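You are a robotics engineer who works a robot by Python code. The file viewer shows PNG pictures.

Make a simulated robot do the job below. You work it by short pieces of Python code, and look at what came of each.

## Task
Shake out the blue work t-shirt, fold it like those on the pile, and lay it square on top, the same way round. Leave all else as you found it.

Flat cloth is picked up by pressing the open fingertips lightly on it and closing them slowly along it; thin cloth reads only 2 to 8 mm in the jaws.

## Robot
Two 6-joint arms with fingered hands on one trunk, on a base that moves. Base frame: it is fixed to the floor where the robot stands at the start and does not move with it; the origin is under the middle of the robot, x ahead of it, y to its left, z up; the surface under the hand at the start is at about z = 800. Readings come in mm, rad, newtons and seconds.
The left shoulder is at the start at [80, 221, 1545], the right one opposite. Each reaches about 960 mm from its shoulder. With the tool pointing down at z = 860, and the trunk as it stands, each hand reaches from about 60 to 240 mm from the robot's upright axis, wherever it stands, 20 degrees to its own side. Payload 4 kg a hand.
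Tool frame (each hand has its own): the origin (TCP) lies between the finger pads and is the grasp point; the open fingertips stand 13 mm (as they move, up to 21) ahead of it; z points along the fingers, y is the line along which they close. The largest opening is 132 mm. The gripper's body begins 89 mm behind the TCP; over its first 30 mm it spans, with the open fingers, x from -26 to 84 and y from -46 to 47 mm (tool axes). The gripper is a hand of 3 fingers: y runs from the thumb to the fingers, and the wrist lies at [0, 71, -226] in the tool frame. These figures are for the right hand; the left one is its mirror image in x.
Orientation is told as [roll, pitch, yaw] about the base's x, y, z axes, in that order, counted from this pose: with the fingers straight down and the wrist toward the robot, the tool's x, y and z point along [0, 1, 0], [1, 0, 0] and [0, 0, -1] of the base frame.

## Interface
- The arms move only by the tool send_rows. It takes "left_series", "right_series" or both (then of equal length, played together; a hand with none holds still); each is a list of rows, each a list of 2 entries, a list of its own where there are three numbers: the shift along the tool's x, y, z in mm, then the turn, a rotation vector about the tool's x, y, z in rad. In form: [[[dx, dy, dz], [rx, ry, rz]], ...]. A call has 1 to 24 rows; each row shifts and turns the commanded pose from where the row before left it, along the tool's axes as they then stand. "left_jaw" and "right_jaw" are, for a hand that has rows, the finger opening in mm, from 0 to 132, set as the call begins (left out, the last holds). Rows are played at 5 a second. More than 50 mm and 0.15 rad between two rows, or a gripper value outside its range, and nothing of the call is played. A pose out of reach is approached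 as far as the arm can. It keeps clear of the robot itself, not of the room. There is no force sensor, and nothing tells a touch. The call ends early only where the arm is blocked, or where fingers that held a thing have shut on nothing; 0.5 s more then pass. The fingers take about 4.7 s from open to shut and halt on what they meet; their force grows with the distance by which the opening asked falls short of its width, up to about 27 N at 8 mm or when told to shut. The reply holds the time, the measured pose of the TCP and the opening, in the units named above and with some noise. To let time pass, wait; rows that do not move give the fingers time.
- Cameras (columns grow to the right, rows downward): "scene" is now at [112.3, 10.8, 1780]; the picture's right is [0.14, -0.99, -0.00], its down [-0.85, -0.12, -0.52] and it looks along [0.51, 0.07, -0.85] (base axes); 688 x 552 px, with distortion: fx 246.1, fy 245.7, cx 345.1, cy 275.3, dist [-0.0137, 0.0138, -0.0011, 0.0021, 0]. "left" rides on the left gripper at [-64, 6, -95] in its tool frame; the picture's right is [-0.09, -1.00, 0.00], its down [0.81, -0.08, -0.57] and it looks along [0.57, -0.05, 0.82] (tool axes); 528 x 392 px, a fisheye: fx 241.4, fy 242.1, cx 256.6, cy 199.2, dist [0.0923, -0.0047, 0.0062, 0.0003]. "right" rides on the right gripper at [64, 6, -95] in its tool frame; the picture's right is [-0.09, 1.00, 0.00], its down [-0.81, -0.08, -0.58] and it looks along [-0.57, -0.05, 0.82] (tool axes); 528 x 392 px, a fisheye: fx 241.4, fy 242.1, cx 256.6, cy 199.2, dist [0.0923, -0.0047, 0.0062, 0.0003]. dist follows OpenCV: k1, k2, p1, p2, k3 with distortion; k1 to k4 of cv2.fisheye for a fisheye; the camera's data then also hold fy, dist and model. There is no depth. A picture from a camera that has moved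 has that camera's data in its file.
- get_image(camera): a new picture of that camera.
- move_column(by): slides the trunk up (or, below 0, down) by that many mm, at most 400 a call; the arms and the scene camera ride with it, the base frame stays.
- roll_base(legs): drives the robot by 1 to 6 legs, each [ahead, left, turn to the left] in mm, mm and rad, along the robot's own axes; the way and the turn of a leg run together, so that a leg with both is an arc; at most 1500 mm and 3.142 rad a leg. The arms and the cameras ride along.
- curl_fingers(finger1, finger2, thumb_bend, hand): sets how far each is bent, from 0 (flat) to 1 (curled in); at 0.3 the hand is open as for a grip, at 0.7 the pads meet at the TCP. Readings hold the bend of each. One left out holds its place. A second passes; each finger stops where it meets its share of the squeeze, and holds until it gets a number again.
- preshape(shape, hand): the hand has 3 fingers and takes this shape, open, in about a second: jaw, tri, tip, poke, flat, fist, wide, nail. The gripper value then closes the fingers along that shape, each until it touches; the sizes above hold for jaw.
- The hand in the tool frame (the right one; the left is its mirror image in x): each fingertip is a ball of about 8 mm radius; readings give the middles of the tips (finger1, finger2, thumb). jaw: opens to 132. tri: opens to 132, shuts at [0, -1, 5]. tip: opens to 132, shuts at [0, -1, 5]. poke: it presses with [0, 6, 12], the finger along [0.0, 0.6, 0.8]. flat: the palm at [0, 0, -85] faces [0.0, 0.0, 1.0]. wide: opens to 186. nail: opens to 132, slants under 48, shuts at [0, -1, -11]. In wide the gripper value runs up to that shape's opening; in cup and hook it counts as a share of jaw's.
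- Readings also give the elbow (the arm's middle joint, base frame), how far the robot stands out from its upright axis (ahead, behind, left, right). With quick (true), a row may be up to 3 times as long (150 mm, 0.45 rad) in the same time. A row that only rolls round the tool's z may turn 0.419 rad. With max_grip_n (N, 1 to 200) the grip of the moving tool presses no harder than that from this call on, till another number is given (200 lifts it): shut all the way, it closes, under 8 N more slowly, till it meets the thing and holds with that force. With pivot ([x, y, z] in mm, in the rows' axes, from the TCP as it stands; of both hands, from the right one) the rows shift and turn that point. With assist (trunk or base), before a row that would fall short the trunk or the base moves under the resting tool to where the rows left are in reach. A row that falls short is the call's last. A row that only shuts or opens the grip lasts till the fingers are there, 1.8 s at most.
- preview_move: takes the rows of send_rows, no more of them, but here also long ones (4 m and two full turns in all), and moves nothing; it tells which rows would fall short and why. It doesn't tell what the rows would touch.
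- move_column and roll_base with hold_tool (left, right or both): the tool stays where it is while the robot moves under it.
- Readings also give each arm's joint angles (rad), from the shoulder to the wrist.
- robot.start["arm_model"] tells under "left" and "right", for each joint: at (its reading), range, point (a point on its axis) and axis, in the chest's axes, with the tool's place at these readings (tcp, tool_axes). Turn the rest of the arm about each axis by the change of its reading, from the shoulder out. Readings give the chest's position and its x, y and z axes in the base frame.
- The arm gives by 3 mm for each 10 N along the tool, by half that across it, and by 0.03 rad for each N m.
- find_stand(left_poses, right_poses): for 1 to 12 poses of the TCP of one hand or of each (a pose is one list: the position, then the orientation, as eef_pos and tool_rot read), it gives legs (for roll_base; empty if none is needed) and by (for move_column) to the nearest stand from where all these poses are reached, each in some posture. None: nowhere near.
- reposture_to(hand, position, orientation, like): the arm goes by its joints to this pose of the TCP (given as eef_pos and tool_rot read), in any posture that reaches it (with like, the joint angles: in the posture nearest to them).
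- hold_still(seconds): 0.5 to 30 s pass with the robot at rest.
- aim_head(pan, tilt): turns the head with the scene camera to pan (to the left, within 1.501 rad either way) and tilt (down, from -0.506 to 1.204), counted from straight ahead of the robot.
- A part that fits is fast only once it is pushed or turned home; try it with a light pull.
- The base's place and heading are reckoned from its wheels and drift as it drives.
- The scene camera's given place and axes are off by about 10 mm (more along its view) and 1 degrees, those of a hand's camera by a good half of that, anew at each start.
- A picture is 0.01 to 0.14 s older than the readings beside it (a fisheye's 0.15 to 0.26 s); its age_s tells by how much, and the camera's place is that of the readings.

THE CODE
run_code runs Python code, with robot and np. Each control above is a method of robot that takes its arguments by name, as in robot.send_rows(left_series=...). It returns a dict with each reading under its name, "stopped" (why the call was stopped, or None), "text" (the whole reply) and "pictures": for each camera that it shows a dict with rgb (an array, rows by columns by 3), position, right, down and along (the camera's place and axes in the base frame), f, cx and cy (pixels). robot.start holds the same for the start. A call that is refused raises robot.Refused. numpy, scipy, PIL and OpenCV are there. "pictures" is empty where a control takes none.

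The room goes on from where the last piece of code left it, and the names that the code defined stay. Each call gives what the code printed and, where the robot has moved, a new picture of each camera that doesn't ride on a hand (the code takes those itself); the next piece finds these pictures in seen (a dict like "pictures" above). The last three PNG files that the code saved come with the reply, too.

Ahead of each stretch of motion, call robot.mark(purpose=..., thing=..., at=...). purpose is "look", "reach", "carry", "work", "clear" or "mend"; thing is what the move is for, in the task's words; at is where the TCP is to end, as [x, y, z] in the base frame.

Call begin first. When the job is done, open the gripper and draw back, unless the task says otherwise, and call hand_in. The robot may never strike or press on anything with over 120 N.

Request:
begin()

```text
The code runs in /workdir/runs/start0.
t: 0.0
left_eef_pos: [619.3, 284.4, 942.3]
left_tool_rot: [0.0, 0.002, 0.0]
left_opening: 131.9
left_shape: jaw
left_bend: [0.3, 0.3, 0.3]
left_fingertips: [[-11.5, 74.5, 4.6], [11.4, 74.1, 4.7], [0.5, -75.6, 4.3]]
left_joint angles: [0.105, 0.796, 0.0, 0.471, -0.072, -1.958, -0.108]
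left_elbow: [373.0, 252.0, 1310.0]
right_eef_pos: [637.6, -241.1, 971.8]
right_tool_rot: [0.0, 0.002, 0.0]
right_opening: 131.9
right_shape: jaw
right_bend: [0.3, 0.3, 0.3]
right_fingertips: [[11.9, 74.5, 5.2], [-11.9, 73.8, 4.7], [0.1, -74.8, 4.1]]
right_joint angles: [0.033, 0.826, 0.0, 0.506, -0.023, -2.026, -0.035]
right_elbow: [381.0, -231.0, 1318.0]
trunk travel left (down, up): [-797.0, 43.0]
robot x, y, heading: [0.2, 3.1, -0.002]
stands out: [760.0, 290.0, 330.0, 300.0]
chest position: [5.9, 0.2, 1544.9]
chest axes: [[1.0, 0.0, -0.0038], [0.0, 1.0, -0.0001], [0.0038, 0.0001, 1.0]]
head pan, tilt: [0.14, 1.021]
at 0 s; pictures: scene
```

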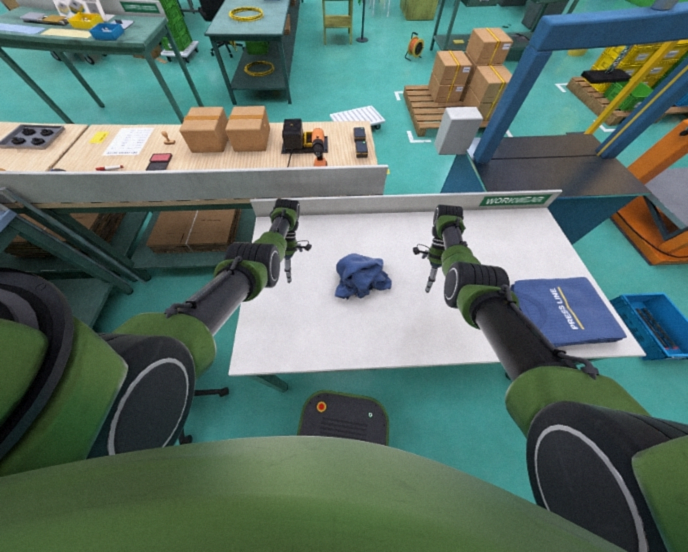

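```python
import cv2, json
from PIL import Image
print(robot.start.keys())
print(robot.start['arm_model'])
P={}
for c in ['scene','left','right']:
    r=robot.get_image(camera=c)
    p=r['pictures'][c]; P[c]=p
    print(c,{k:v for k,v in p.items() if k!='rgb'})
im=Image.fromarray(P['scene']['rgb']).crop((220,170,688,400)).resize((468*3,230*3),Image.LANCZOS); im.save('s.png')
Image.fromarray(P['left']['rgb']).resize((1056,784),Image.LANCZOS).save('l.png')
Image.fromarray(P['right']['rgb']).resize((1056,784),Image.LANCZOS).save('r.png')
```

```text
dict_keys(['stopped', 'text', 't', 'left_eef_pos', 'left_tool_rot', 'left_opening', 'left_shape', 'left_bend', 'left_fingertips', 'left_joint angles', 'left_elbow', 'right_eef_pos', 'right_tool_rot', 'right_opening', 'right_shape', 'right_bend', 'right_fingertips', 'right_joint angles', 'right_elbow', 'trunk travel left (down, up)', 'robot x, y, heading', 'stands out', 'chest position', 'chest axes', 'head pan, tilt', 'pictures', 'arm_model'])
{'left': {'at': [0.10437, 0.79517, 0.0, 0.47054, -0.07208, -1.95774, -0.10734], 'range': [[-1.8675, 1.8675], [-1.15192, 2.16421], [0.0, 0.0], [0.03491, 2.56563], [-2.86234, 2.86234], [-2.00713, 2.00713], [-3.00197, 3.00197]], 'point': [[73.7, 220.6, 104.1], [74.1, 220.6, 0.5], [154.2, 229.0, -78.0], [367.7, 251.3, -233.9], [460.4, 261.0, -302.6], [681.3, 284.2, -371.6], [636.6, 284.2, -425.5]], 'axis': [[-0.0038, -0.0001, 1.0], [0.1042, -0.9946, 0.0003], [0.0, 0.0, 0.0], [0.1042, -0.9946, 0.0003], [-0.9498, -0.0995, 0.2967], [0.0827, -0.9942, -0.0685], [0.6379, 0.0, 0.7701]], 'slides': [False, False, False, False, False, False, False], 'tcp': [612.0, 284.2, -597.7], 'tool_axes': [[-0.0002, 1.0, 0.0001], [1.0, 0.0002, 0.0064], [0.0064, 0.0001, -1.0]]}, 'right': {'at': [0.03264, 0.82467, 0.0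, 0.50597, -0.02321, -2.0258, -0.03543], 'range': [[-1.8675, 1.8675], [-1.15192, 2.16421], [0.0, 0.0], [0.03491, 2.56563], [-2.86234, 2.86234], [-2.00713, 2.00713], [-3.00197, 3.00197]], 'point': [[73.7, -221.0, 104.0], [74.1, -221.0, 0.4], [156.9, -223.7, -75.6], [375.9, -230.9, -225.1], [473.4, -234.0, -287.6], [699.4, -241.4, -342.0], [654.7, -241.4, -396.0]], 'axis': [[0.0038, 0.0001, -1.0], [-0.0327, -0.9995, -0.0003], [0.0, 0.0, 0.0], [-0.0327, -0.9995, -0.0003], [0.9717, -0.0317, -0.2341], [-0.0273, -0.9994, 0.0223], [-0.6378, 0.0002, -0.7702]], 'slides': [False, False, False, False, False, False, False], 'tcp': [630.1, -241.3, -568.1], 'tool_axes': [[0.0, 1.0, 0.0003], [1.0, 0.0, 0.0065], [0.0065, 0.0003, -1.0]]}}
scene {'position': array([ 112.3,   10.8, 1780. ]), 'right': array([ 1.387e-01, -9.903e-01, -4.000e-04]), 'down': array([-0.8468, -0.1184, -0.5186]), 'along': array([ 0.5135,  0.0722, -0.855 ]), 'f': 246.1, 'cx': 345.1, 'cy': 275.3, 'fy': 245.7, 'dist': array([-0.0137,  0.0138, -0.0011,  0.0021,  0.    ]), 'model': 'radial', 'age_s': 0.036}
left {'position': array([ 625.7,  221. , 1037.1]), 'right': array([-0.9959, -0.0907,  0.0021]), 'down': array([-0.073 ,  0.8153,  0.5744]), 'along': array([-0.0538,  0.5718, -0.8186]), 'f': 241.4, 'cx': 256.6, 'cy': 199.2, 'fy': 242.1, 'dist': array([ 0.0923, -0.0047,  0.0062,  0.0003]), 'model': 'fisheye', 'age_s': 0.216}
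right {'position': array([ 644.5, -176.7, 1067. ]), 'right': array([ 0.9955, -0.0948, -0.002 ]), 'down': array([-0.0763, -0.8138,  0.576 ]), 'along': array([-0.0563, -0.5732, -0.8174]), 'f': 241.4, 'cx': 256.6, 'cy': 199.2, 'fy': 242.1, 'dist': array([ 0.0923, -0.0047,  0.0062,  0.0003]), 'model': 'fisheye', 'age_s': 0.225}
at 0 s; pictures: s.png, l.png, r.png
```

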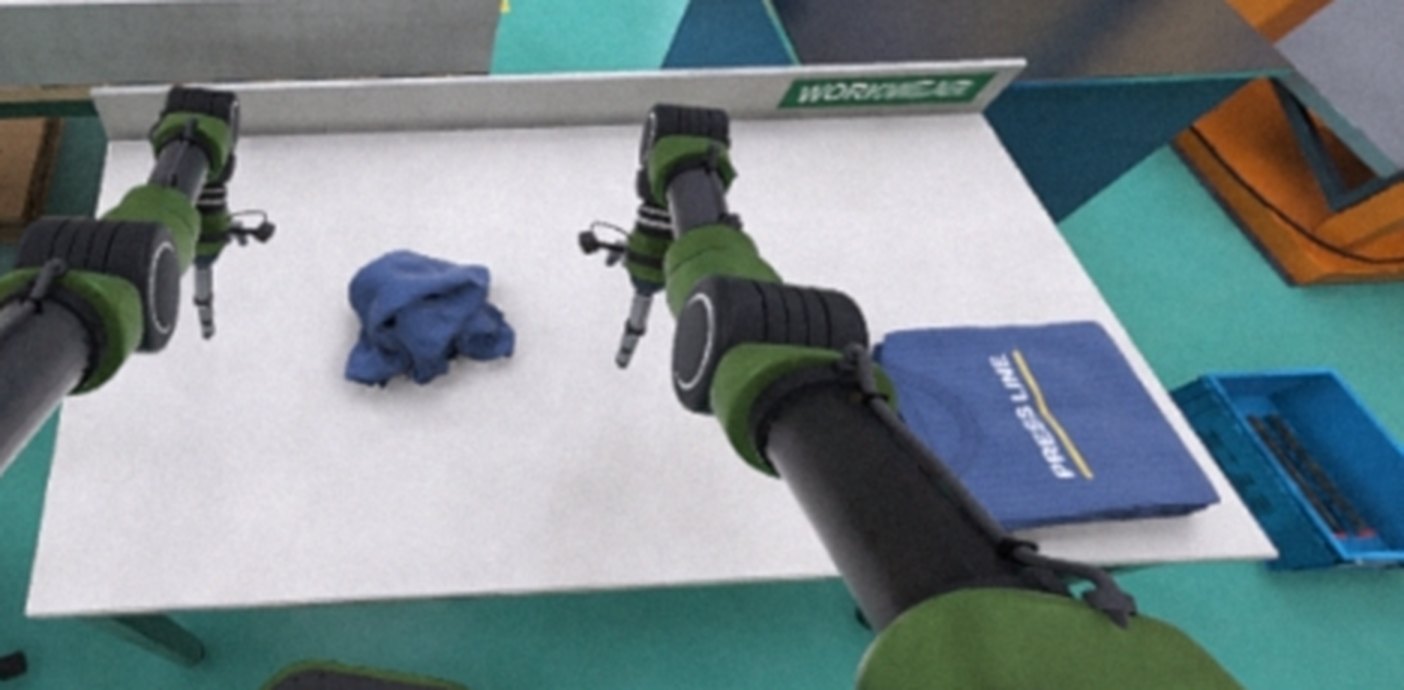

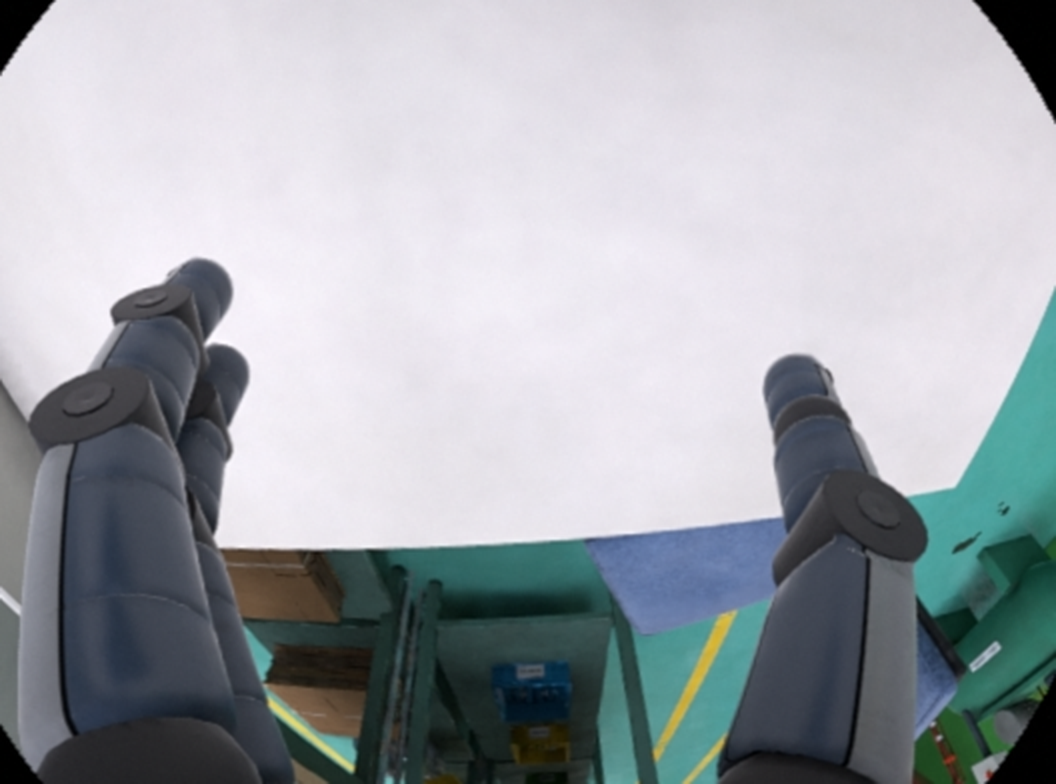

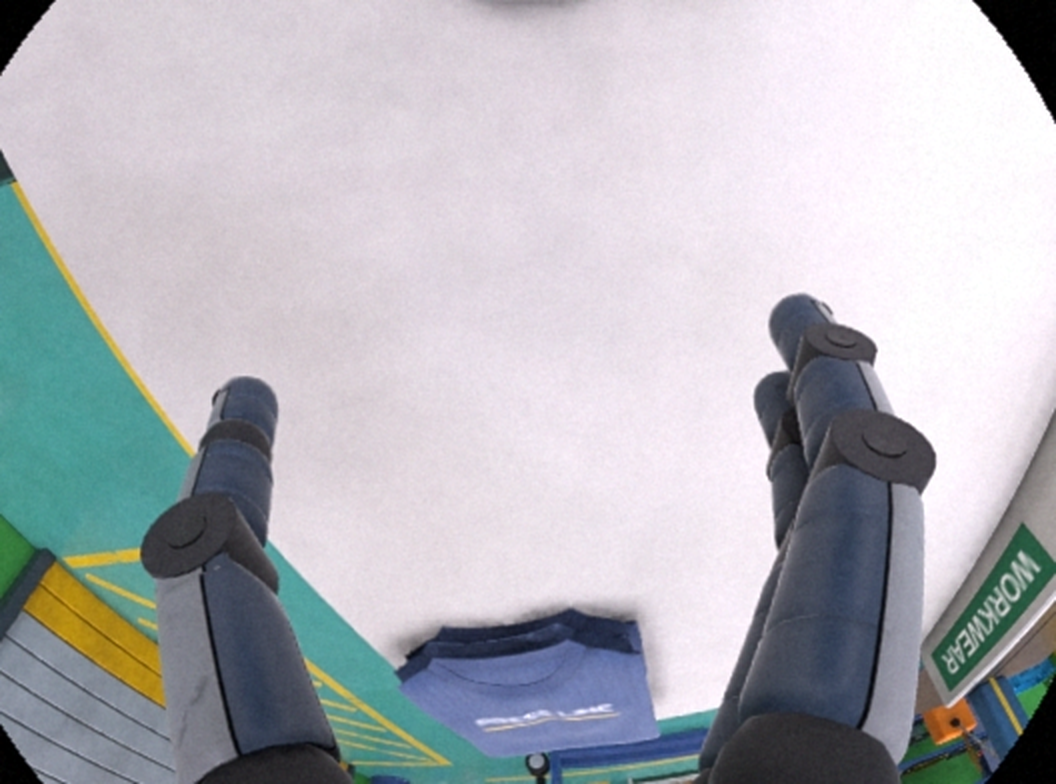

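```python
from scipy.spatial.transform import Rotation as Rot
def proj(p,X):
    X=np.atleast_2d(np.array(X,float))
    R=np.array([p['right'],p['down'],p['along']])
    c=(X-p['position'])@R.T
    d=p['dist']
    if p.get('model')=='fisheye':
        r=np.hypot(c[:,0],c[:,1]); th=np.arctan2(r,c[:,2])
        td=th*(1+d[0]*th**2+d[1]*th**4+d[2]*th**6+d[3]*th**8)
        s=td/np.maximum(r,1e-9)
        u=np.stack([p['f']*c[:,0]*s+p['cx'],p['fy']*c[:,1]*s+p['cy']],1)
        u[th>1.5]=-1000
        return u
    x=c[:,0]/c[:,2];y=c[:,1]/c[:,2];r2=x*x+y*y
    k=1+d[0]*r2+d[1]*r2**2+d[4]*r2**3
    xd=x*k+2*d[2]*x*y+d[3]*(r2+2*x*x); yd=y*k+d[2]*(r2+2*y*y)+2*d[3]*x*y
    u=np.stack([p['f']*xd+p['cx'],p['fy']*yd+p['cy']],1)
    u[c[:,2]<=1]=-1000
    return u
def ray(p,uv):
    K=np.array([[p['f'],0,p['cx']],[0,p['fy'],p['cy']],[0,0,1]])
    R=np.array([p['right'],p['down'],p['along']])
    if p.get('model')=='fisheye':
        x=(uv[0]-p['cx'])/p['f'];y=(uv[1]-p['cy'])/p['fy'];td=np.hypot(x,y);th=td;d=p['dist']
        for i in range(30): th=td/(1+d[0]*th**2+d[1]*th**4+d[2]*th**6+d[3]*th**8)
        v=np.array([np.sin(th)*x/td,np.sin(th)*y/td,np.cos(th)])
    else:
        n=cv2.undistortPoints(np.array([[uv]],float),K,np.array(p['dist']))[0,0]
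        v=np.array([n[0],n[1],1.]); v/=np.linalg.norm(v)
    return v@R
def onz(p,uv,z=800):
    v=ray(p,uv); return p['position']+v*(z-p['position'][2])/v[2]
def tri(obs):
    A=np.zeros((3,3));b=np.zeros(3)
    for p,uv in obs:
        v=ray(p,uv);M=np.eye(3)-np.outer(v,v);A+=M;b+=M@p['position']
    X=np.linalg.solve(A,b)
    return X,[np.linalg.norm(np.cross(X-p['position'],ray(p,uv))) for p,uv in obs]
def ortho(p,name=None,xr=(250,1050),yr=(-950,550),z=800,s=1.0,grid=100):
    xs=np.arange(xr[1],xr[0],-1/s);ys=np.arange(yr[1],yr[0],-1/s)
    Y,X=np.meshgrid(ys,xs)
    u=proj(p,np.stack([X.ravel(),Y.ravel(),np.full(X.size,z)],1)).astype(np.float32)
    im=cv2.remap(np.ascontiguousarray(p['rgb']),u[:,0].reshape(X.shape),u[:,1].reshape(X.shape),cv2.INTER_CUBIC)
    if grid:
        ov=im.copy()
        for x in range(int(np.ceil(xr[0]/grid)*grid),xr[1],grid):
            r=int((xr[1]-x)*s);cv2.line(ov,(0,r),(im.shape[1],r),(255,0,0),1)
        for y in range(int(np.ceil(yr[0]/grid)*grid),yr[1],grid):
            c=int((yr[1]-y)*s);cv2.line(ov,(c,0),(c,im.shape[0]),(255,0,0),1)
        im=cv2.addWeighted(im,0.7,ov,0.3,0)
        for x in range(int(np.ceil(xr[0]/grid)*grid),xr[1],grid):
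            r=int((xr[1]-x)*s);cv2.putText(im,str(x),(2,r-2),0,0.45,(255,0,0),1)
        for y in range(int(np.ceil(yr[0]/grid)*grid),yr[1],grid):
            c=int((yr[1]-y)*s);cv2.putText(im,str(y),(c+2,12),0,0.45,(255,0,0),1)
    if name: Image.fromarray(im).save(name)
    return im
def crop(p,box,k,name,gamma=1.0):
    a=p['rgb']
    if gamma!=1: a=(255*(a/255.)**gamma).astype(np.uint8)
    im=Image.fromarray(a).crop(box); im=im.resize((int(im.width*k),int(im.height*k)),Image.BICUBIC); im.save(name); return im
def pic(c,n=1):
    ps=[robot.get_image(camera=c)['pictures'][c] for i in range(n)]
    p=dict(ps[-1]); p['rgb']=np.mean([q['rgb'].astype(float) for q in ps],0).round().astype(np.uint8); return p
S0=pic('scene',6);R0=pic('right',4)
ortho(S0,'o.png')
crop(S0,(320,240,410,310),12,'c.png',0.7)
ortho(R0,'r.png',xr=(250,750),yr=(-950,-400),z=830,s=2,grid=50)
```

```text
at 0 s; pictures: o.png, c.png, r.png
```

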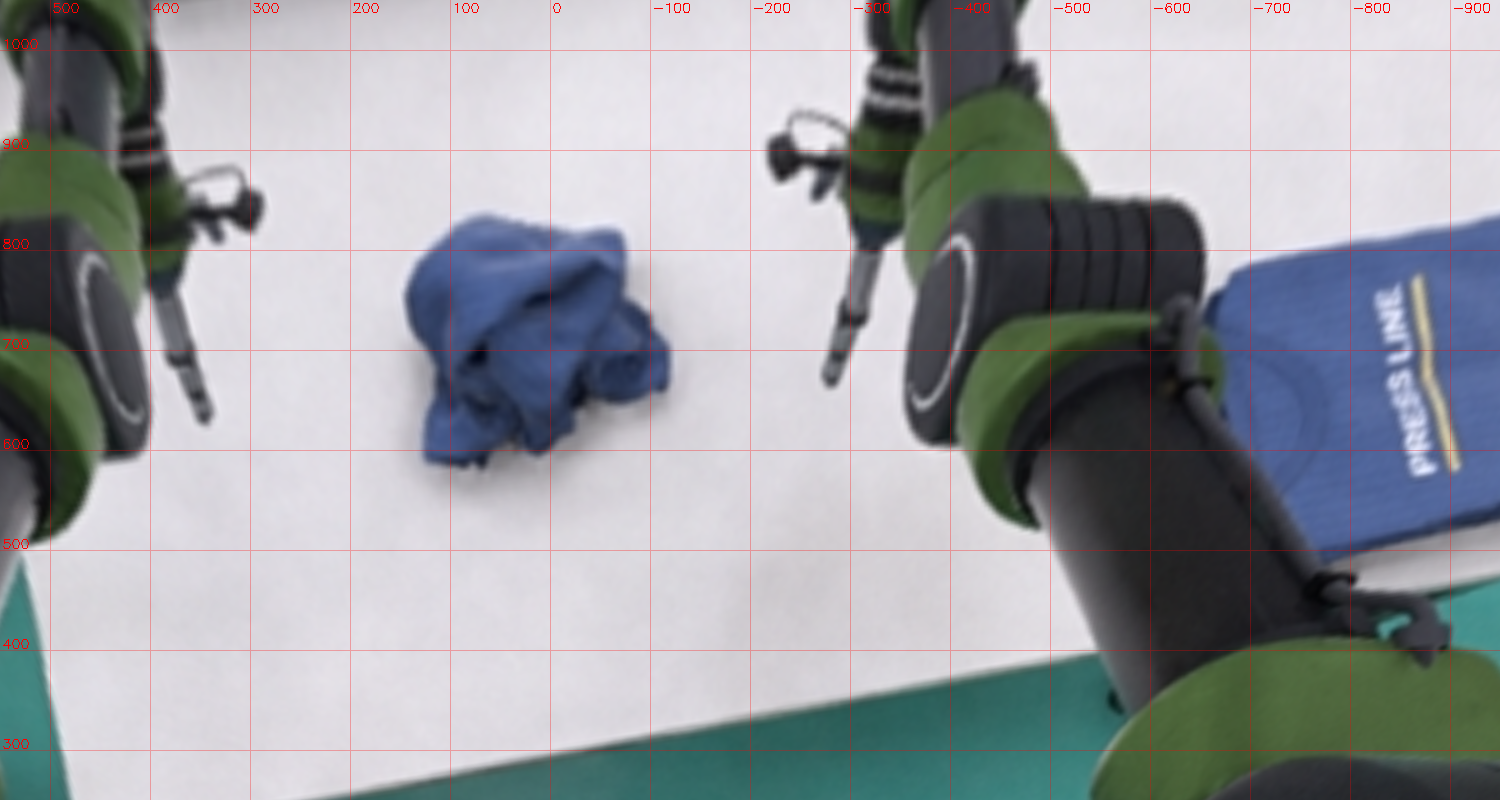

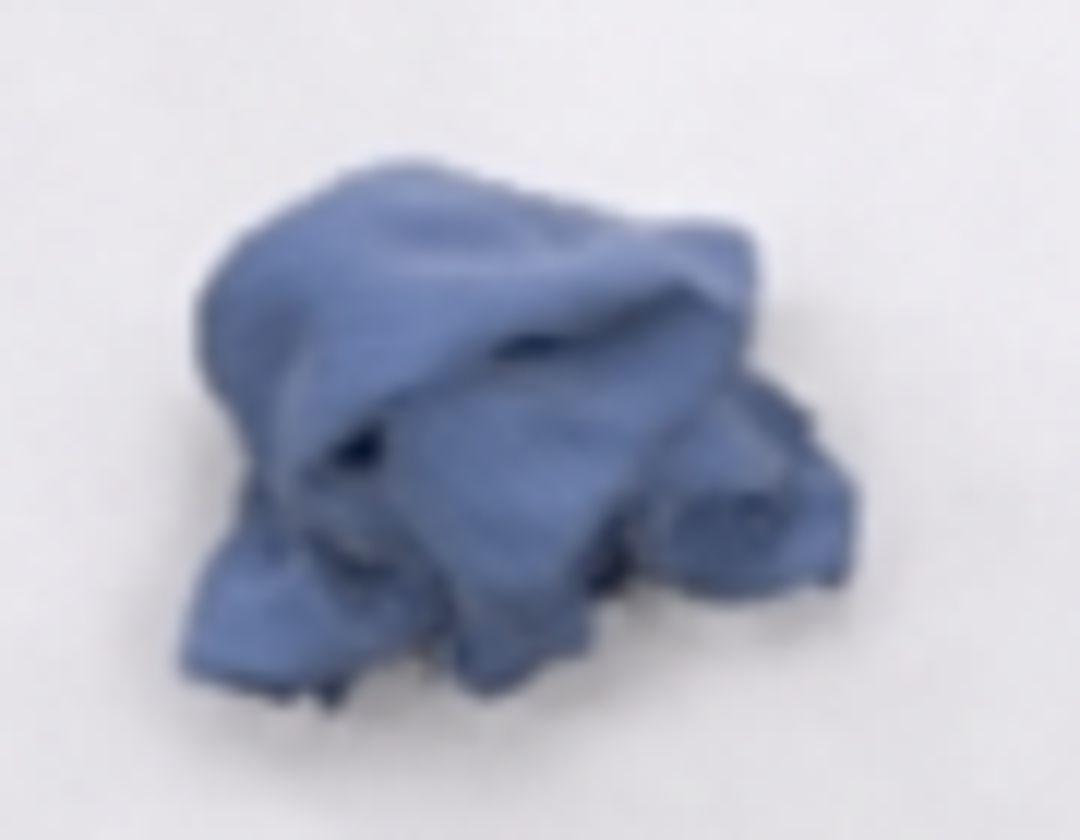

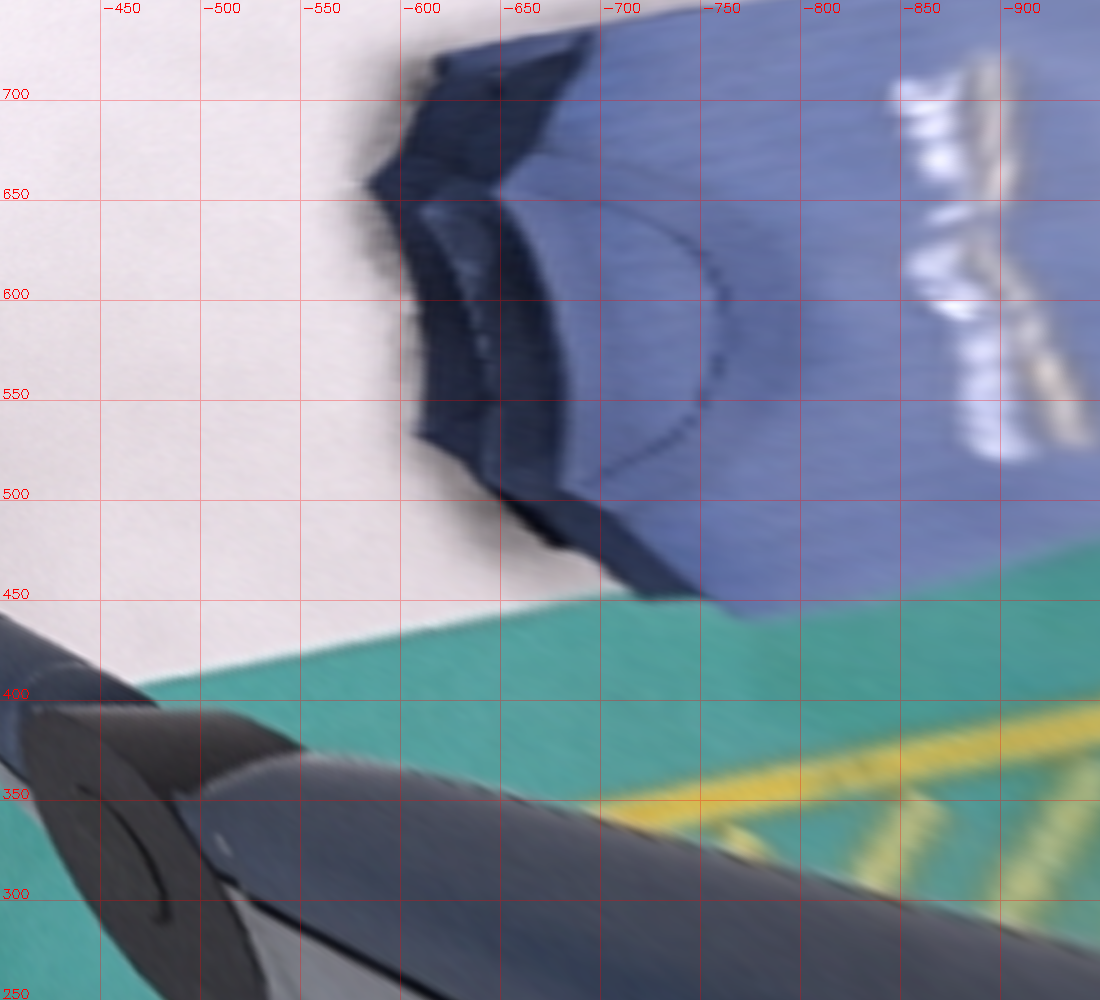

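```python
for uv in [(229,375),(646,355.5),(548,208),(255.5,217)]: print(uv,onz(S0,uv,800))
ortho(S0,'o.png',xr=(150,1350),yr=(-1250,700),s=0.75)
crop(S0,(500,260,660,370),8,'c.png',0.8)
crop(R0,(180,285,350,392),7,'r.png',0.6)
```

```text
(229, 375) [205.48694211 465.26299032 800.        ]
(646, 355.5) [  501.74432416 -1095.24199772   800.        ]
(548, 208) [1290.56250735 -962.68086588  800.        ]
(255.5, 217) [1002.06752328  630.30380291  800.        ]
at 0 s; pictures: o.png, c.png, r.png
```

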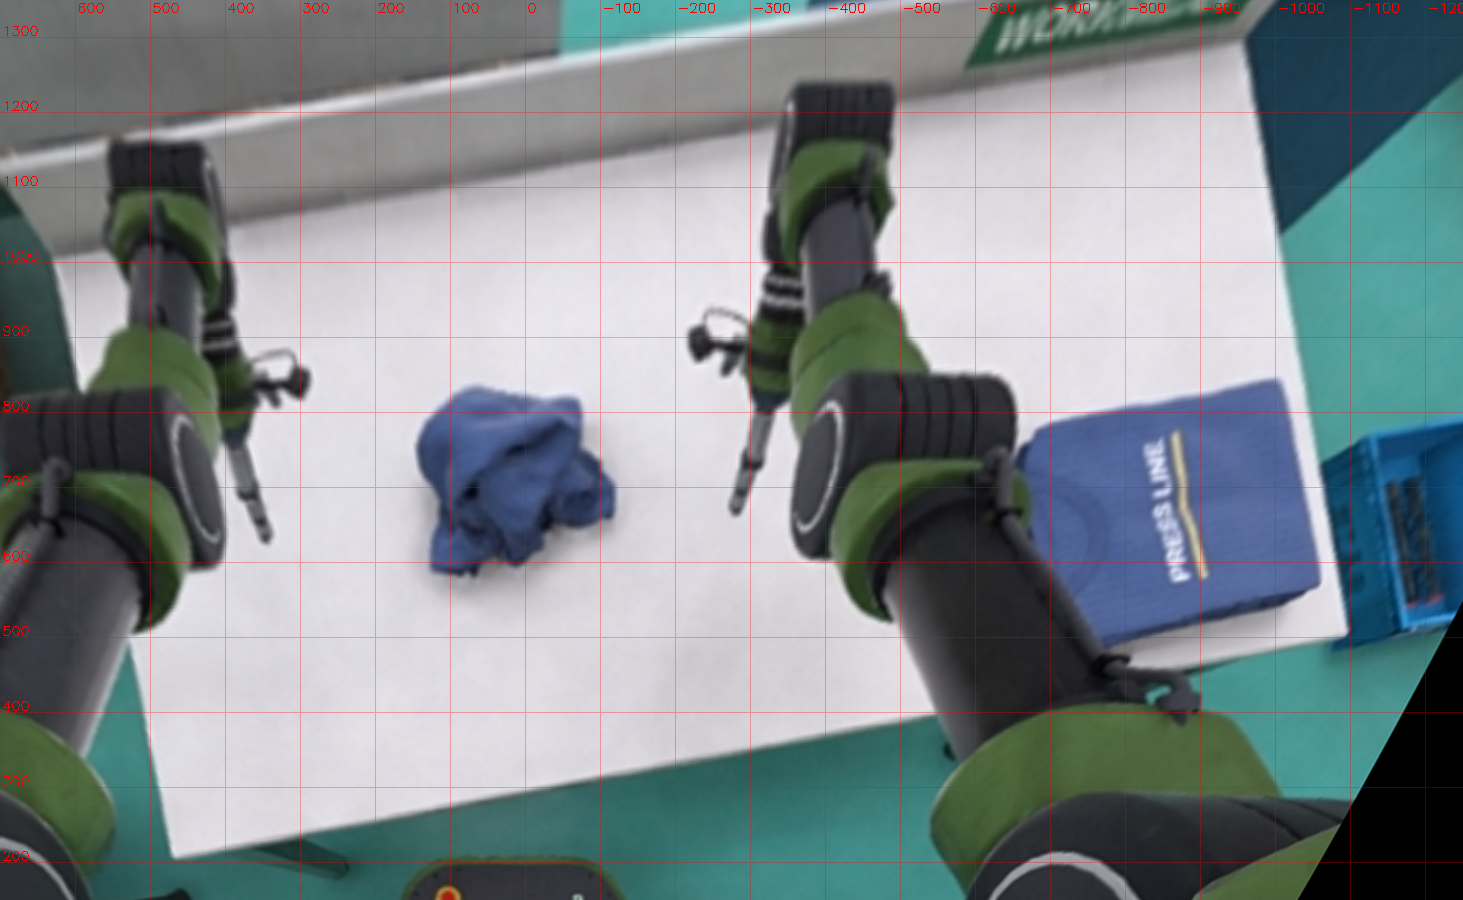

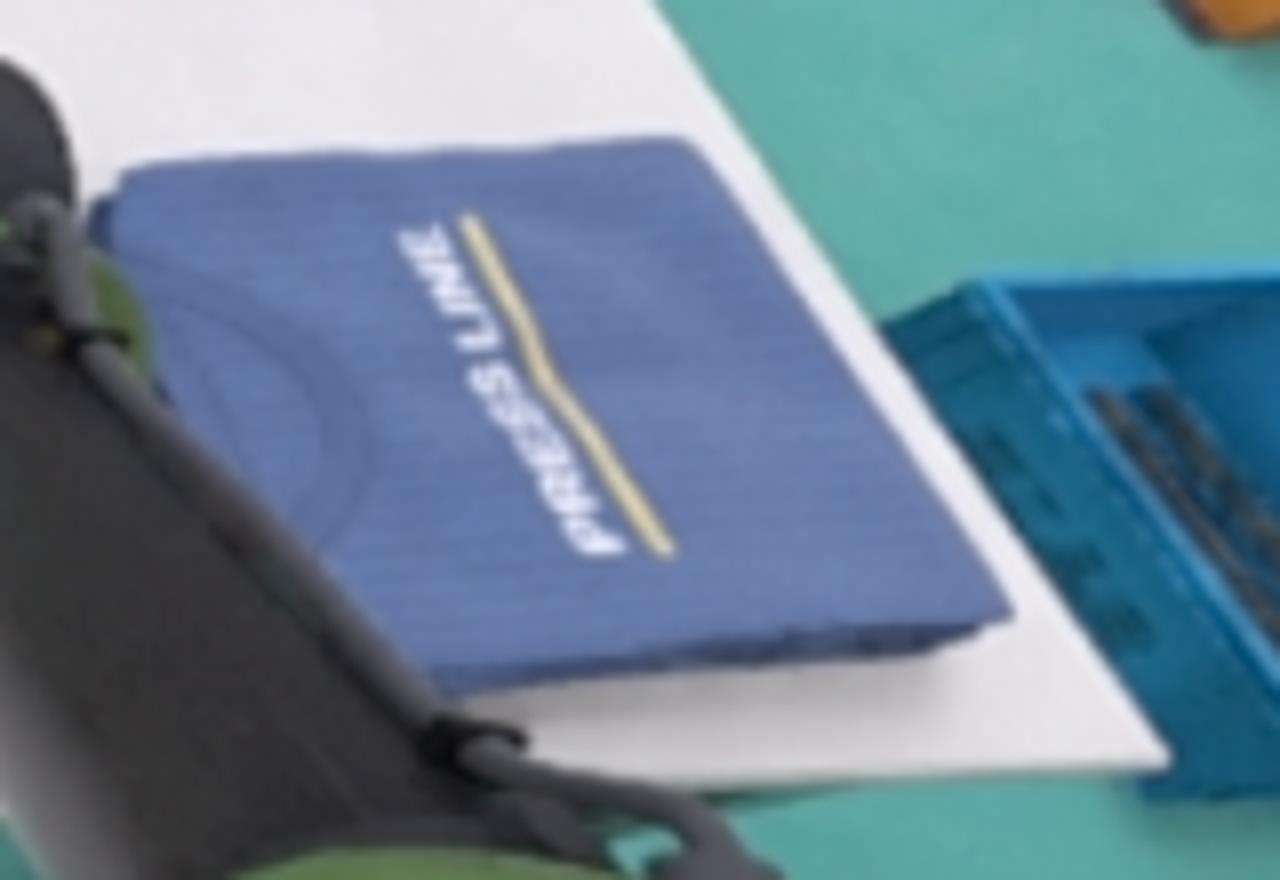

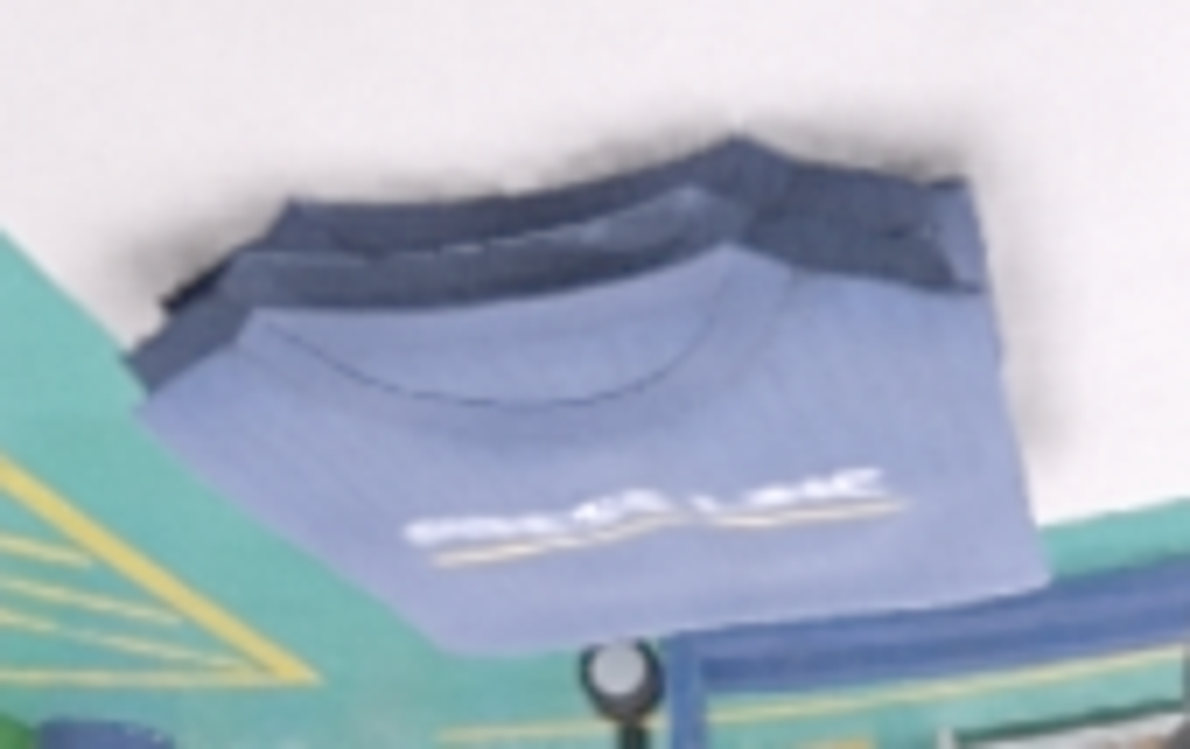

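```python
def cs(uv,box,k): return (box[0]+uv[0]/k-0.5,box[1]+uv[1]/k-0.5)
for n,a,b in [('far right',(690,140),(1050,582)),('near right',(1012,612),(450,655)),('far left',(122,175),(980,292)),('yellow far',(468,215),(905,505)),('yellow near',(668,555),(435,562))]:
    print(n,tri([(S0,cs(a,(500,260),8)),(R0,cs(b,(180,285),7))]))
AM=robot.start['arm_model']
JI=[0,1,3,4,5,6]
R00=np.array([[0,1,0],[1,0,0],[0,0,-1.]]).T
def rpy2R(r): return Rot.from_euler('xyz',r).as_matrix()@R00
def R2rpy(R): return Rot.from_matrix(R@R00.T).as_euler('xyz')
def rodr(a,t):
    K=np.array([[0,-a[2],a[1]],[a[2],0,-a[0]],[-a[1],a[0],0]]); return np.eye(3)+np.sin(t)*K+(1-np.cos(t))*K@K
MD={}
for h in AM:
    m=AM[h]
    MD[h]=dict(at=np.array(m['at'])[JI],lo=np.array(m['range'])[JI,0],hi=np.array(m['range'])[JI,1],pt=np.array(m['point'])[JI],ax=np.array([np.array(m['axis'][i])/np.linalg.norm(m['axis'][i]) for i in JI]),tcp=np.array(m['tcp']),R=Rot.from_matrix(np.array(m['tool_axes']).T).as_matrix())
def fk(h,q,full=False):
    m=MD[h];R=np.eye(3);t=np.zeros(3);ax=[];pt=[]
    for i in range(6):
        ax.append(R@m['ax'][i]);pt.append(R@m['pt'][i]+t)
        Ri=rodr(m['ax'][i],q[i]-m['at'][i]);t=t+R@(m['pt'][i]-Ri@m['pt'][i]);R=R@Ri
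    p=R@m['tcp']+t;Rt=R@m['R']
    return (p,Rt,np.array(ax),np.array(pt)) if full else (p,Rt)
def ik(h,p,R,q0,it=40,lim=True):
    m=MD[h];q=np.array(q0,float)
    for i in range(it):
        pp,RR,ax,pt=fk(h,q,True)
        e=np.r_[(p-pp)/300,Rot.from_matrix(R@RR.T).as_rotvec()]
        if np.linalg.norm(e)<1e-4:break
        J=np.r_[np.cross(ax,pp-pt).T/300,ax.T]
        dq=np.linalg.solve(J.T@J+1e-3*np.eye(6),J.T@e); dq*=min(1,0.4/np.abs(dq).max())
        q=q+dq
        if lim:q=np.clip(q,m['lo'],m['hi'])
    return q,np.linalg.norm(e)
def margin(h,q): m=MD[h]; return np.minimum(q-m['lo'],m['hi']-q).min()
def iks(h,p,R):
    out=[]
    for a in [-1.5,0,1.5]:
        for b in [-1,1]:
          for c in [-2,0,2]:
            q,e=ik(h,np.array(p,float),R,[0,0.6,1.2,a,b,c],30)
            if e<2e-3 and not any(np.abs(q-o).max()<0.05 for o in out): out.append(q)
    return out
for cz in [1545,1400,1300]:
  for rpy in [(0,0,0),(0,-0.4,0),(0,0,1.57),(0,0,-1.57),(0,0,3.14)]:
    for x in [300,450,600,750]:
        s=iks('right',[x,-200,812-cz],rpy2R(rpy))
        print(cz,rpy,x,[np.round(q,2).tolist() for q in s])
```

```text
far right (array([ 789.559727  , -937.85322301,  860.67242591]), [np.float64(7.291795191349095), np.float64(7.289599064653376)])
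near right (array([ 534.01012964, -979.70674265,  865.59188525]), [np.float64(7.542728455606705), np.float64(7.540492709492597)])
far left (array([ 726.98812995, -633.5919294 ,  861.90153975]), [np.float64(5.592494621638014), np.float64(5.591227725023662)])
yellow far (array([ 719.30701931, -800.96570921,  866.86354276]), [np.float64(8.687969895130827), np.float64(8.68628706558202)])
yellow near (array([ 544.85421508, -841.95428726,  863.62150973]), [np.float64(4.458704904725602), np.float64(4.456496999289401)])
1545 (0, 0, 0) 300 [[-0.07, -0.16, 1.44, 0.05, -1.99, 0.07]]
1545 (0, 0, 0) 450 [[-0.05, 0.28, 0.92, 0.03, -1.9, 0.05]]
1545 (0, 0, 0) 600 []
1545 (0, 0, 0) 750 []
1545 (0, -0.4, 0) 300 [[-0.1, -0.4, 1.67, 0.03, -1.57, 0.1]]
1545 (0, -0.4, 0) 450 [[-0.06, -0.02, 1.33, 0.02, -1.61, 0.06]]
1545 (0, -0.4, 0) 600 [[-0.04, 0.51, 0.59, 0.01, -1.4, 0.04]]
1545 (0, -0.4, 0) 750 []
1545 (0, 0, 1.57) 300 [[-0.39, -0.3, 1.56, -0.64, -1.58, -1.08], [-0.39, -0.3, 1.56, 2.51, 1.58, 2.06]]
1545 (0, 0, 1.57) 450 [[-0.24, 0.09, 1.18, -0.68, -1.49, -1.2], [-0.24, 0.09, 1.18, 2.47, 1.49, 1.95]]
1545 (0, 0, 1.57) 600 []
1545 (0, 0, 1.57) 750 []
1545 (0, 0, -1.57) 300 [[0.22, -0.33, 1.58, 0.68, -1.47, 1.21], [0.22, -0.33, 1.58, -2.46, 1.47, -1.93]]
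1545 (0, 0, -1.57) 450 [[0.13, 0.06, 1.21, 0.7, -1.43, 1.28], [0.13, 0.06, 1.21, -2.44, 1.43, -1.86]]
1545 (0, 0, -1.57) 600 []
1545 (0, 0, -1.57) 750 []
1545 (0, 0, 3.14) 300 [[-0.14, -0.51, 1.7, -0.18, -0.51, -2.87]]
1545 (0, 0, 3.14) 450 []
1545 (0, 0, 3.14) 600 []
1545 (0, 0, 3.14) 750 []
1400 (0, 0, 0) 300 []
1400 (0, 0, 0) 450 []
1400 (0, 0, 0) 600 []
1400 (0, 0, 0) 750 []
1400 (0, -0.4, 0) 300 [[-0.1, -0.48, 2.15, 0.03, -1.97, 0.11]]
1400 (0, -0.4, 0) 450 []
1400 (0, -0.4, 0) 600 [[-0.04, 0.33, 1.31, 0.01, -1.95, 0.04]]
1400 (0, -0.4, 0) 750 []
1400 (0, 0, 1.57) 300 [[-0.39, -0.37, 2.05, -0.68, -1.9, -1.34], [-0.39, -0.37, 2.05, 2.46, 1.9, 1.8]]
1400 (0, 0, 1.57) 450 [[-0.24, 0.01, 1.7, -0.7, -1.84, -1.48], [-0.24, 0.01, 1.7, 2.44, 1.84, 1.66]]
1400 (0, 0, 1.57) 600 [[-0.17, 0.43, 1.14, -0.69, -1.68, -1.44], [-0.17, 0.43, 1.14, 2.45, 1.68, 1.71]]
1400 (0, 0, 1.57) 750 []
1400 (0, 0, -1.57) 300 [[0.22, -0.41, 2.08, 0.7, -1.79, 1.47], [0.22, -0.41, 2.08, -2.44, 1.79, -1.67]]
1400 (0, 0, -1.57) 450 [[0.13, -0.01, 1.72, 0.71, -1.77, 1.56], [0.13, -0.01, 1.72, -2.44, 1.77, -1.58]]
1400 (0, 0, -1.57) 600 [[0.09, 0.41, 1.16, 0.7, -1.64, 1.5], [0.09, 0.41, 1.16, -2.45, 1.64, -1.64]]
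1400 (0, 0, -1.57) 750 []
1400 (0, 0, 3.14) 300 [[-0.14, -0.62, 2.2, -0.11, -0.89, -2.96]]
1400 (0, 0, 3.14) 450 []
1400 (0, 0, 3.14) 600 []
1400 (0, 0, 3.14) 750 []
1300 (0, 0, 0) 300 []
1300 (0, 0, 0) 450 []
1300 (0, 0, 0) 600 []
1300 (0, 0, 0) 750 []
1300 (0, -0.4, 0) 300 []
1300 (0, -0.4, 0) 450 []
1300 (0, -0.4, 0) 600 []
1300 (0, -0.4, 0) 750 [[-0.03, 0.87, 0.69, 0.01, -1.86, 0.03]]
1300 (0, 0, 1.57) 300 []
1300 (0, 0, 1.57) 450 []
1300 (0, 0, 1.57) 600 [[-0.17, 0.44, 1.41, -0.73, -1.9, -1.63], [-0.17, 0.44, 1.41, 2.41, 1.9, 1.51]]
1300 (0, 0, 1.57) 750 []
1300 (0, 0, -1.57) 300 []
1300 (0, 0, -1.57) 450 [[0.13, 0.04, 1.97, 0.77, -1.98, 1.77], [0.13, 0.04, 1.97, -2.37, 1.98, -1.37]]
1300 (0, 0, -1.57) 600 [[0.09, 0.42, 1.44, 0.73, -1.86, 1.69], [0.09, 0.42, 1.44, -2.41, 1.86, -1.45]]
1300 (0, 0, -1.57) 750 []
1300 (0, 0, 3.14) 300 [[-0.14, -0.61, 2.48, -0.1, -1.19, -3.0]]
1300 (0, 0, 3.14) 450 []
1300 (0, 0, 3.14) 600 []
1300 (0, 0, 3.14) 750 []
at 0 s; pictures: none, as the robot has not moved
```

```python
def ori(yaw,tilt=0,az=0):
    # hand pointing down with given yaw, then fingers leaned by tilt toward azimuth az
    ax=np.array([np.sin(az),-np.cos(az),0])
    return Rot.from_rotvec(ax*tilt).as_matrix()@Rot.from_euler('z',yaw).as_matrix()@R00
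def aik(h,p,R):
    # wrist-centre seed, then numeric polish
    m=MD[h];w=np.array(p)+R@(m['R'].T@(m['pt'][4]-m['tcp']))
    d=w-m['pt'][1];r=np.hypot(d[0],d[1]);L=np.linalg.norm(d)
    l1=np.linalg.norm(m['pt'][2]-m['pt'][1]);l2=np.linalg.norm(m['pt'][4]-m['pt'][2])
    if L>l1+l2-1: return None
    e=np.pi-np.arccos(np.clip((l1*l1+l2*l2-L*L)/(2*l1*l2),-1,1))
    yaw=np.arctan2(d[1],d[0])
    q=[yaw if h=='left' else -yaw,np.arctan2(r,-d[2])-e/2,e,0,-1.2,0]
    best=None
    for c in [0,2,-2]:
        q[5]=c
        qq,er=ik(h,np.array(p,float),R,q,25)
        if er<2e-3: return qq
    return None
import time;t0=time.time()
for cz in [1545,1470,1400,1330]:
  for yaw,tilt in [(0,0),(0,.3),(0,.6),(.8,0),(1.57,0),(1.57,.3),(1.57,.6),(-1.57,0),(2.3,0),(2.3,.3)]:
    ok=[x for x in range(250,1000,50) if aik('right',[x,-200,812-cz],ori(yaw,tilt)) is not None]
    print(cz,yaw,tilt,ok)
print(time.time()-t0)
```

```text
1545 0 0 [250, 300, 350, 400, 450, 500]
1545 0 0.3 [250, 300, 350, 400, 450, 500, 550]
1545 0 0.6 [250, 300, 350, 400, 450, 500, 550, 600]
1545 0.8 0 [250, 300, 350, 400, 450, 500]
1545 1.57 0 [250, 300, 350, 400, 450, 500, 550]
1545 1.57 0.3 [250, 300, 350, 400, 450, 500, 550, 600]
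1545 1.57 0.6 [250, 300, 350, 400, 450, 500, 550, 600, 650]
1545 -1.57 0 [250, 300, 350, 400, 450, 500, 550]
1545 2.3 0 [250, 300, 350, 400, 450, 500, 550, 600]
1545 2.3 0.3 [250, 300, 350, 400, 450, 500, 550, 600, 650]
1470 0 0 [550]
1470 0 0.3 [250, 300, 350, 400, 450, 500, 550, 600, 650]
1470 0 0.6 [250, 300, 350, 400, 450, 500, 550, 600, 650, 700]
1470 0.8 0 [500, 550]
1470 1.57 0 [250, 300, 350, 400, 450, 500, 550, 600]
1470 1.57 0.3 [250, 300, 350, 400, 450, 500, 550, 600, 650, 700]
1470 1.57 0.6 [250, 300, 350, 400, 450, 500, 550, 600, 650, 700]
1470 -1.57 0 [250, 300, 350, 400, 450, 500, 550, 600]
1470 2.3 0 [250, 300, 350, 400, 450, 500, 550, 600, 650]
1470 2.3 0.3 [250, 300, 350, 400, 450, 500, 550, 600, 650, 700]
1400 0 0 []
1400 0 0.3 [650]
1400 0 0.6 [250, 300, 350, 400, 450, 500, 550, 600, 650, 700, 750]
1400 0.8 0 [600]
1400 1.57 0 [250, 300, 350, 400, 450, 500, 550, 600, 650]
1400 1.57 0.3 [250, 300, 350, 400, 450, 500, 550, 600, 650, 700]
1400 1.57 0.6 [250, 300, 350, 400, 450, 500, 550, 600, 650, 700, 750]
1400 -1.57 0 [250, 300, 350, 400, 450, 500, 550, 600, 650]
1400 2.3 0 [250, 300, 350, 400, 450, 500, 550, 600, 650, 700]
1400 2.3 0.3 [250, 300, 350, 400, 450, 500, 550, 600, 650, 700, 750]
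1330 0 0 []
1330 0 0.3 [700]
1330 0 0.6 [250, 300, 350, 400, 550, 600, 650, 700, 750, 800]
1330 0.8 0 []
1330 1.57 0 [450, 500, 550, 600, 650, 700]
1330 1.57 0.3 [250, 300, 350, 400, 450, 500, 550, 600, 650, 700, 750]
1330 1.57 0.6 [250, 300, 350, 400, 450, 500, 550, 600, 650, 700, 750, 800]
1330 -1.57 0 [250, 300, 350, 400, 450, 500, 550, 600, 650, 700]
1330 2.3 0 [250, 300, 350, 400, 450, 500, 550, 600, 650, 700, 750]
1330 2.3 0.3 [250, 300, 350, 400, 450, 500, 550, 600, 650, 700, 750, 800]
1.2956018447875977
at 0 s; pictures: none, as the robot has not moved
```

```python
from scipy.spatial.transform import Slerp
TH=0.1876; TO=np.array([205.5,465.3,0])+Rot.from_euler('z',TH).apply([0,-540,0])
RT=Rot.from_euler('z',TH).as_matrix()
def B(p): return RT@np.array(p,float)+TO          # table frame -> base
def T(p): return RT.T@(np.array(p,float)-TO)
def tp(p):
    q=dict(p);q['position']=T(p['position'])
    for k in ['right','down','along']: q[k]=RT.T@np.array(p[k])
    return q
def tpic(c,n=3): return tp(pic(c,n))
ST=dict(robot.start); CMD={}
def meas(h): return T(ST[h+'_eef_pos']),RT.T@rpy2R(ST[h+'_tool_rot'])
def upd(r,sync=('left','right')):
    ST.update({k:v for k,v in r.items() if k!='pictures'})
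    for h in sync: CMD[h]=meas(h)
    if r.get('stopped'): print('STOPPED',r['stopped'])
    return r
upd(robot.start)
def chest(): return T(ST['chest position']),RT.T@np.array(ST['chest axes']).T
def qnow(h): return np.array(ST[h+'_joint angles'])[JI]
def status():
    for h in ['left','right']:
        p,R=meas(h);print(h,p.round(1),'err',(p-CMD[h][0]).round(1),'z',R[:,2].round(2),'y',R[:,1].round(2),'open',ST[h+'_opening'],'q',qnow(h).round(2))
    print('chest',chest()[0].round(0),'t',ST['t'])
def path(h,wps,n=None,step=45,astep=0.13,start=None,smooth=True):
    # wps: list of (pos,R or None) in table frame; returns dense poses
    p0,R0=start or CMD[h];ps=[np.array(p0,float)];Rs=[R0]
    for p,R in wps: ps.append(np.array(p,float));Rs.append(Rs[-1] if R is None else R)
    w=[max(np.linalg.norm(ps[i+1]-ps[i])/step,Rot.from_matrix(Rs[i].T@Rs[i+1]).magnitude()/astep,1e-3) for i in range(len(wps))]
    s=np.r_[0,np.cumsum(w)]
    if n is None: return int(np.ceil(s[-1]*1.08+0.7))
    t=np.linspace(0,1,n+1)[1:]
    if smooth and n>3:
        v=np.ones(n);v[0]=v[-1]=0.6;t=np.cumsum(v)/v.sum()
    t=np.clip(t*s[-1],0,s[-1])
    from scipy.interpolate import PchipInterpolator
    Pp=PchipInterpolator(s,np.array(ps))(t) if smooth else np.stack([np.interp(t,s,np.array(ps)[:,k]) for k in range(3)],1)
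    RR=Slerp(s,Rot.from_matrix(np.array(Rs)))(t).as_matrix()
    return list(zip(Pp,RR))
def check(h,poses,q=None,ch=None,verbose=True):
    c,A=ch or chest();q=qnow(h) if q is None else q;worst=0;mm=9;jump=0;bad=[]
    for i,(p,R) in enumerate(poses):
        q2,e=ik(h,A.T@(p-c),A.T@R,q);jump=max(jump,np.abs(q2-q).max());q=q2;worst=max(worst,e);mm=min(mm,margin(h,q))
        if e>4e-3: bad.append(i)
    if verbose: print(' chk',h,'n',len(poses),'err %.3f margin %.2f jump %.2f'%(worst,mm,jump),'bad',bad,'q',q.round(2))
    return not bad,q
def rows(h,poses):
    p,R=CMD[h];out=[]
    for p2,R2 in poses:
        out.append([(R.T@(p2-p)).round(3).tolist(),Rot.from_matrix(R.T@R2).as_rotvec().round(5).tolist()]);p,R=p2,R2
    return out
def play(L=None,R=None,lj=None,rj=None,force=False,**kw):
    D={h:x for h,x in (('left',L),('right',R)) if x is not None}
    ok=all([check(h,D[h])[0] for h in D])
    if not ok and not force: raise RuntimeError('not reachable')
    n=len(next(iter(D.values())));k=int(np.ceil(n/24));m=int(np.ceil(n/k))
    for i in range(0,n,m):
        a=dict(kw)
        for h in D:
            a[h+'_series']=rows(h,D[h][i:i+m]);j=lj if h=='left' else rj
            if j is not None and i==0:a[h+'_jaw']=j
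        r=robot.send_rows(**a)
        for h in D: CMD[h]=D[h][min(i+m,n)-1]
        upd(r,sync=())
        if r.get('stopped'): print(r['text']);return r
    return r
def plan(L=None,R=None,n=None,step=45,astep=0.13,smooth=True):
    D={h:x for h,x in (('left',L),('right',R)) if x is not None}
    n=n or max(path(h,D[h],None,step,astep) for h in D)
    return [path(h,D[h],n,step,astep,smooth=smooth) if h in D else None for h in ('left','right')]
def go(L=None,R=None,lj=None,rj=None,n=None,step=42,astep=0.125,smooth=True,dry=False,**kw):
    a,b=plan(L,R,n,step,astep,smooth)
    if dry:
        for h,x in (('left',a),('right',b)):
            if x is not None: check(h,x)
        return
    return play(a,b,lj,rj,**kw)
def mark(purpose,thing,at): robot.mark(purpose=purpose,thing=thing,at=B(at).round(0).tolist())
def basepose():
    x,y,a=ST['robot x, y, heading'];return T([x,y,0])[:2],a-TH
def leg(X,Y,a=0):
    p,h=basepose();d=Rot.from_euler('z',-h).apply([X-p[0],Y-p[1],0])[:2];da=a-h
    if abs(da)>1e-3:
        V=np.array([[np.sin(da),-(1-np.cos(da))],[1-np.cos(da),np.sin(da)]])/da;d=np.linalg.solve(V,d)
    return [float(d[0]),float(d[1]),float(da)]
print(basepose(),T([690,20,800]),leg(-230,0))
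mark('reach','blue work t-shirt',[390,-240,970])
r=upd(robot.roll_base(legs=[leg(-230,0)]));print(r['text'],basepose());status()
S=tpic('scene',5)
ortho(S,'o.png',xr=(-100,900),yr=(-1100,600),s=0.8)
```

```text
(array([-287.89895656,  124.19821933]), -0.1896) [392.95014941  12.15293874 800.        ] [69.4993969994493, -118.33711701848658, 0.1896]
t: 2.2
left_eef_pos: [636.1, 281.0, 942.4]
left_tool_rot: [-0.002, 0.002, 0.183]
left_opening: 131.9
left_shape: jaw
left_bend: [0.3, 0.3, 0.3]
left_fingertips: [[-11.5, 74.5, 4.6], [11.4, 74.1, 4.7], [0.5, -75.6, 4.3]]
left_joint angles: [0.105, 0.798, 0.0, 0.466, -0.072, -1.957, -0.106]
left_elbow: [401.0, 203.0, 1310.0]
right_eef_pos: [749.6, -232.7, 972.6]
right_tool_rot: [0.0, 0.002, 0.183]
right_opening: 131.9
right_shape: jaw
right_bend: [0.3, 0.3, 0.3]
right_fingertips: [[11.9, 74.5, 5.2], [-11.9, 73.8, 4.7], [0.1, -74.8, 4.1]]
right_joint angles: [0.033, 0.824, 0.0, 0.506, -0.024, -2.028, -0.037]
right_elbow: [496.0, -270.0, 1318.0]
trunk travel left (down, up): [-798.0, 42.0]
robot x, y, heading: [78.2, -105.9, 0.187]
stands out: [760.0, 290.0, 330.0, 290.0]
chest position: [84.3, -109.6, 1544.9]
chest axes: [[0.9833, 0.1819, -0.0031], [-0.1819, 0.9833, -0.001], [0.0029, 0.0015, 1.0]]
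head pan, tilt: [0.14, 1.021] (array([-231.59616067,    2.56354016]), -0.0005999999999999894)
left [388.7 278.6 942.4] err [0. 0. 0.] z [-0. -0. -1.] y [ 1. -0. -0.] open 131.9 q [ 0.1   0.8   0.47 -0.07 -1.96 -0.11]
right [ 404.4 -247.2  972.6] err [0. 0. 0.] z [-0.  0. -1.] y [ 1. -0. -0.] open 131.9 q [ 0.03  0.82  0.51 -0.02 -2.03 -0.04]
chest [-226.   -2. 1545.] t 2.2
at 2 s; pictures: scene, o.png
```

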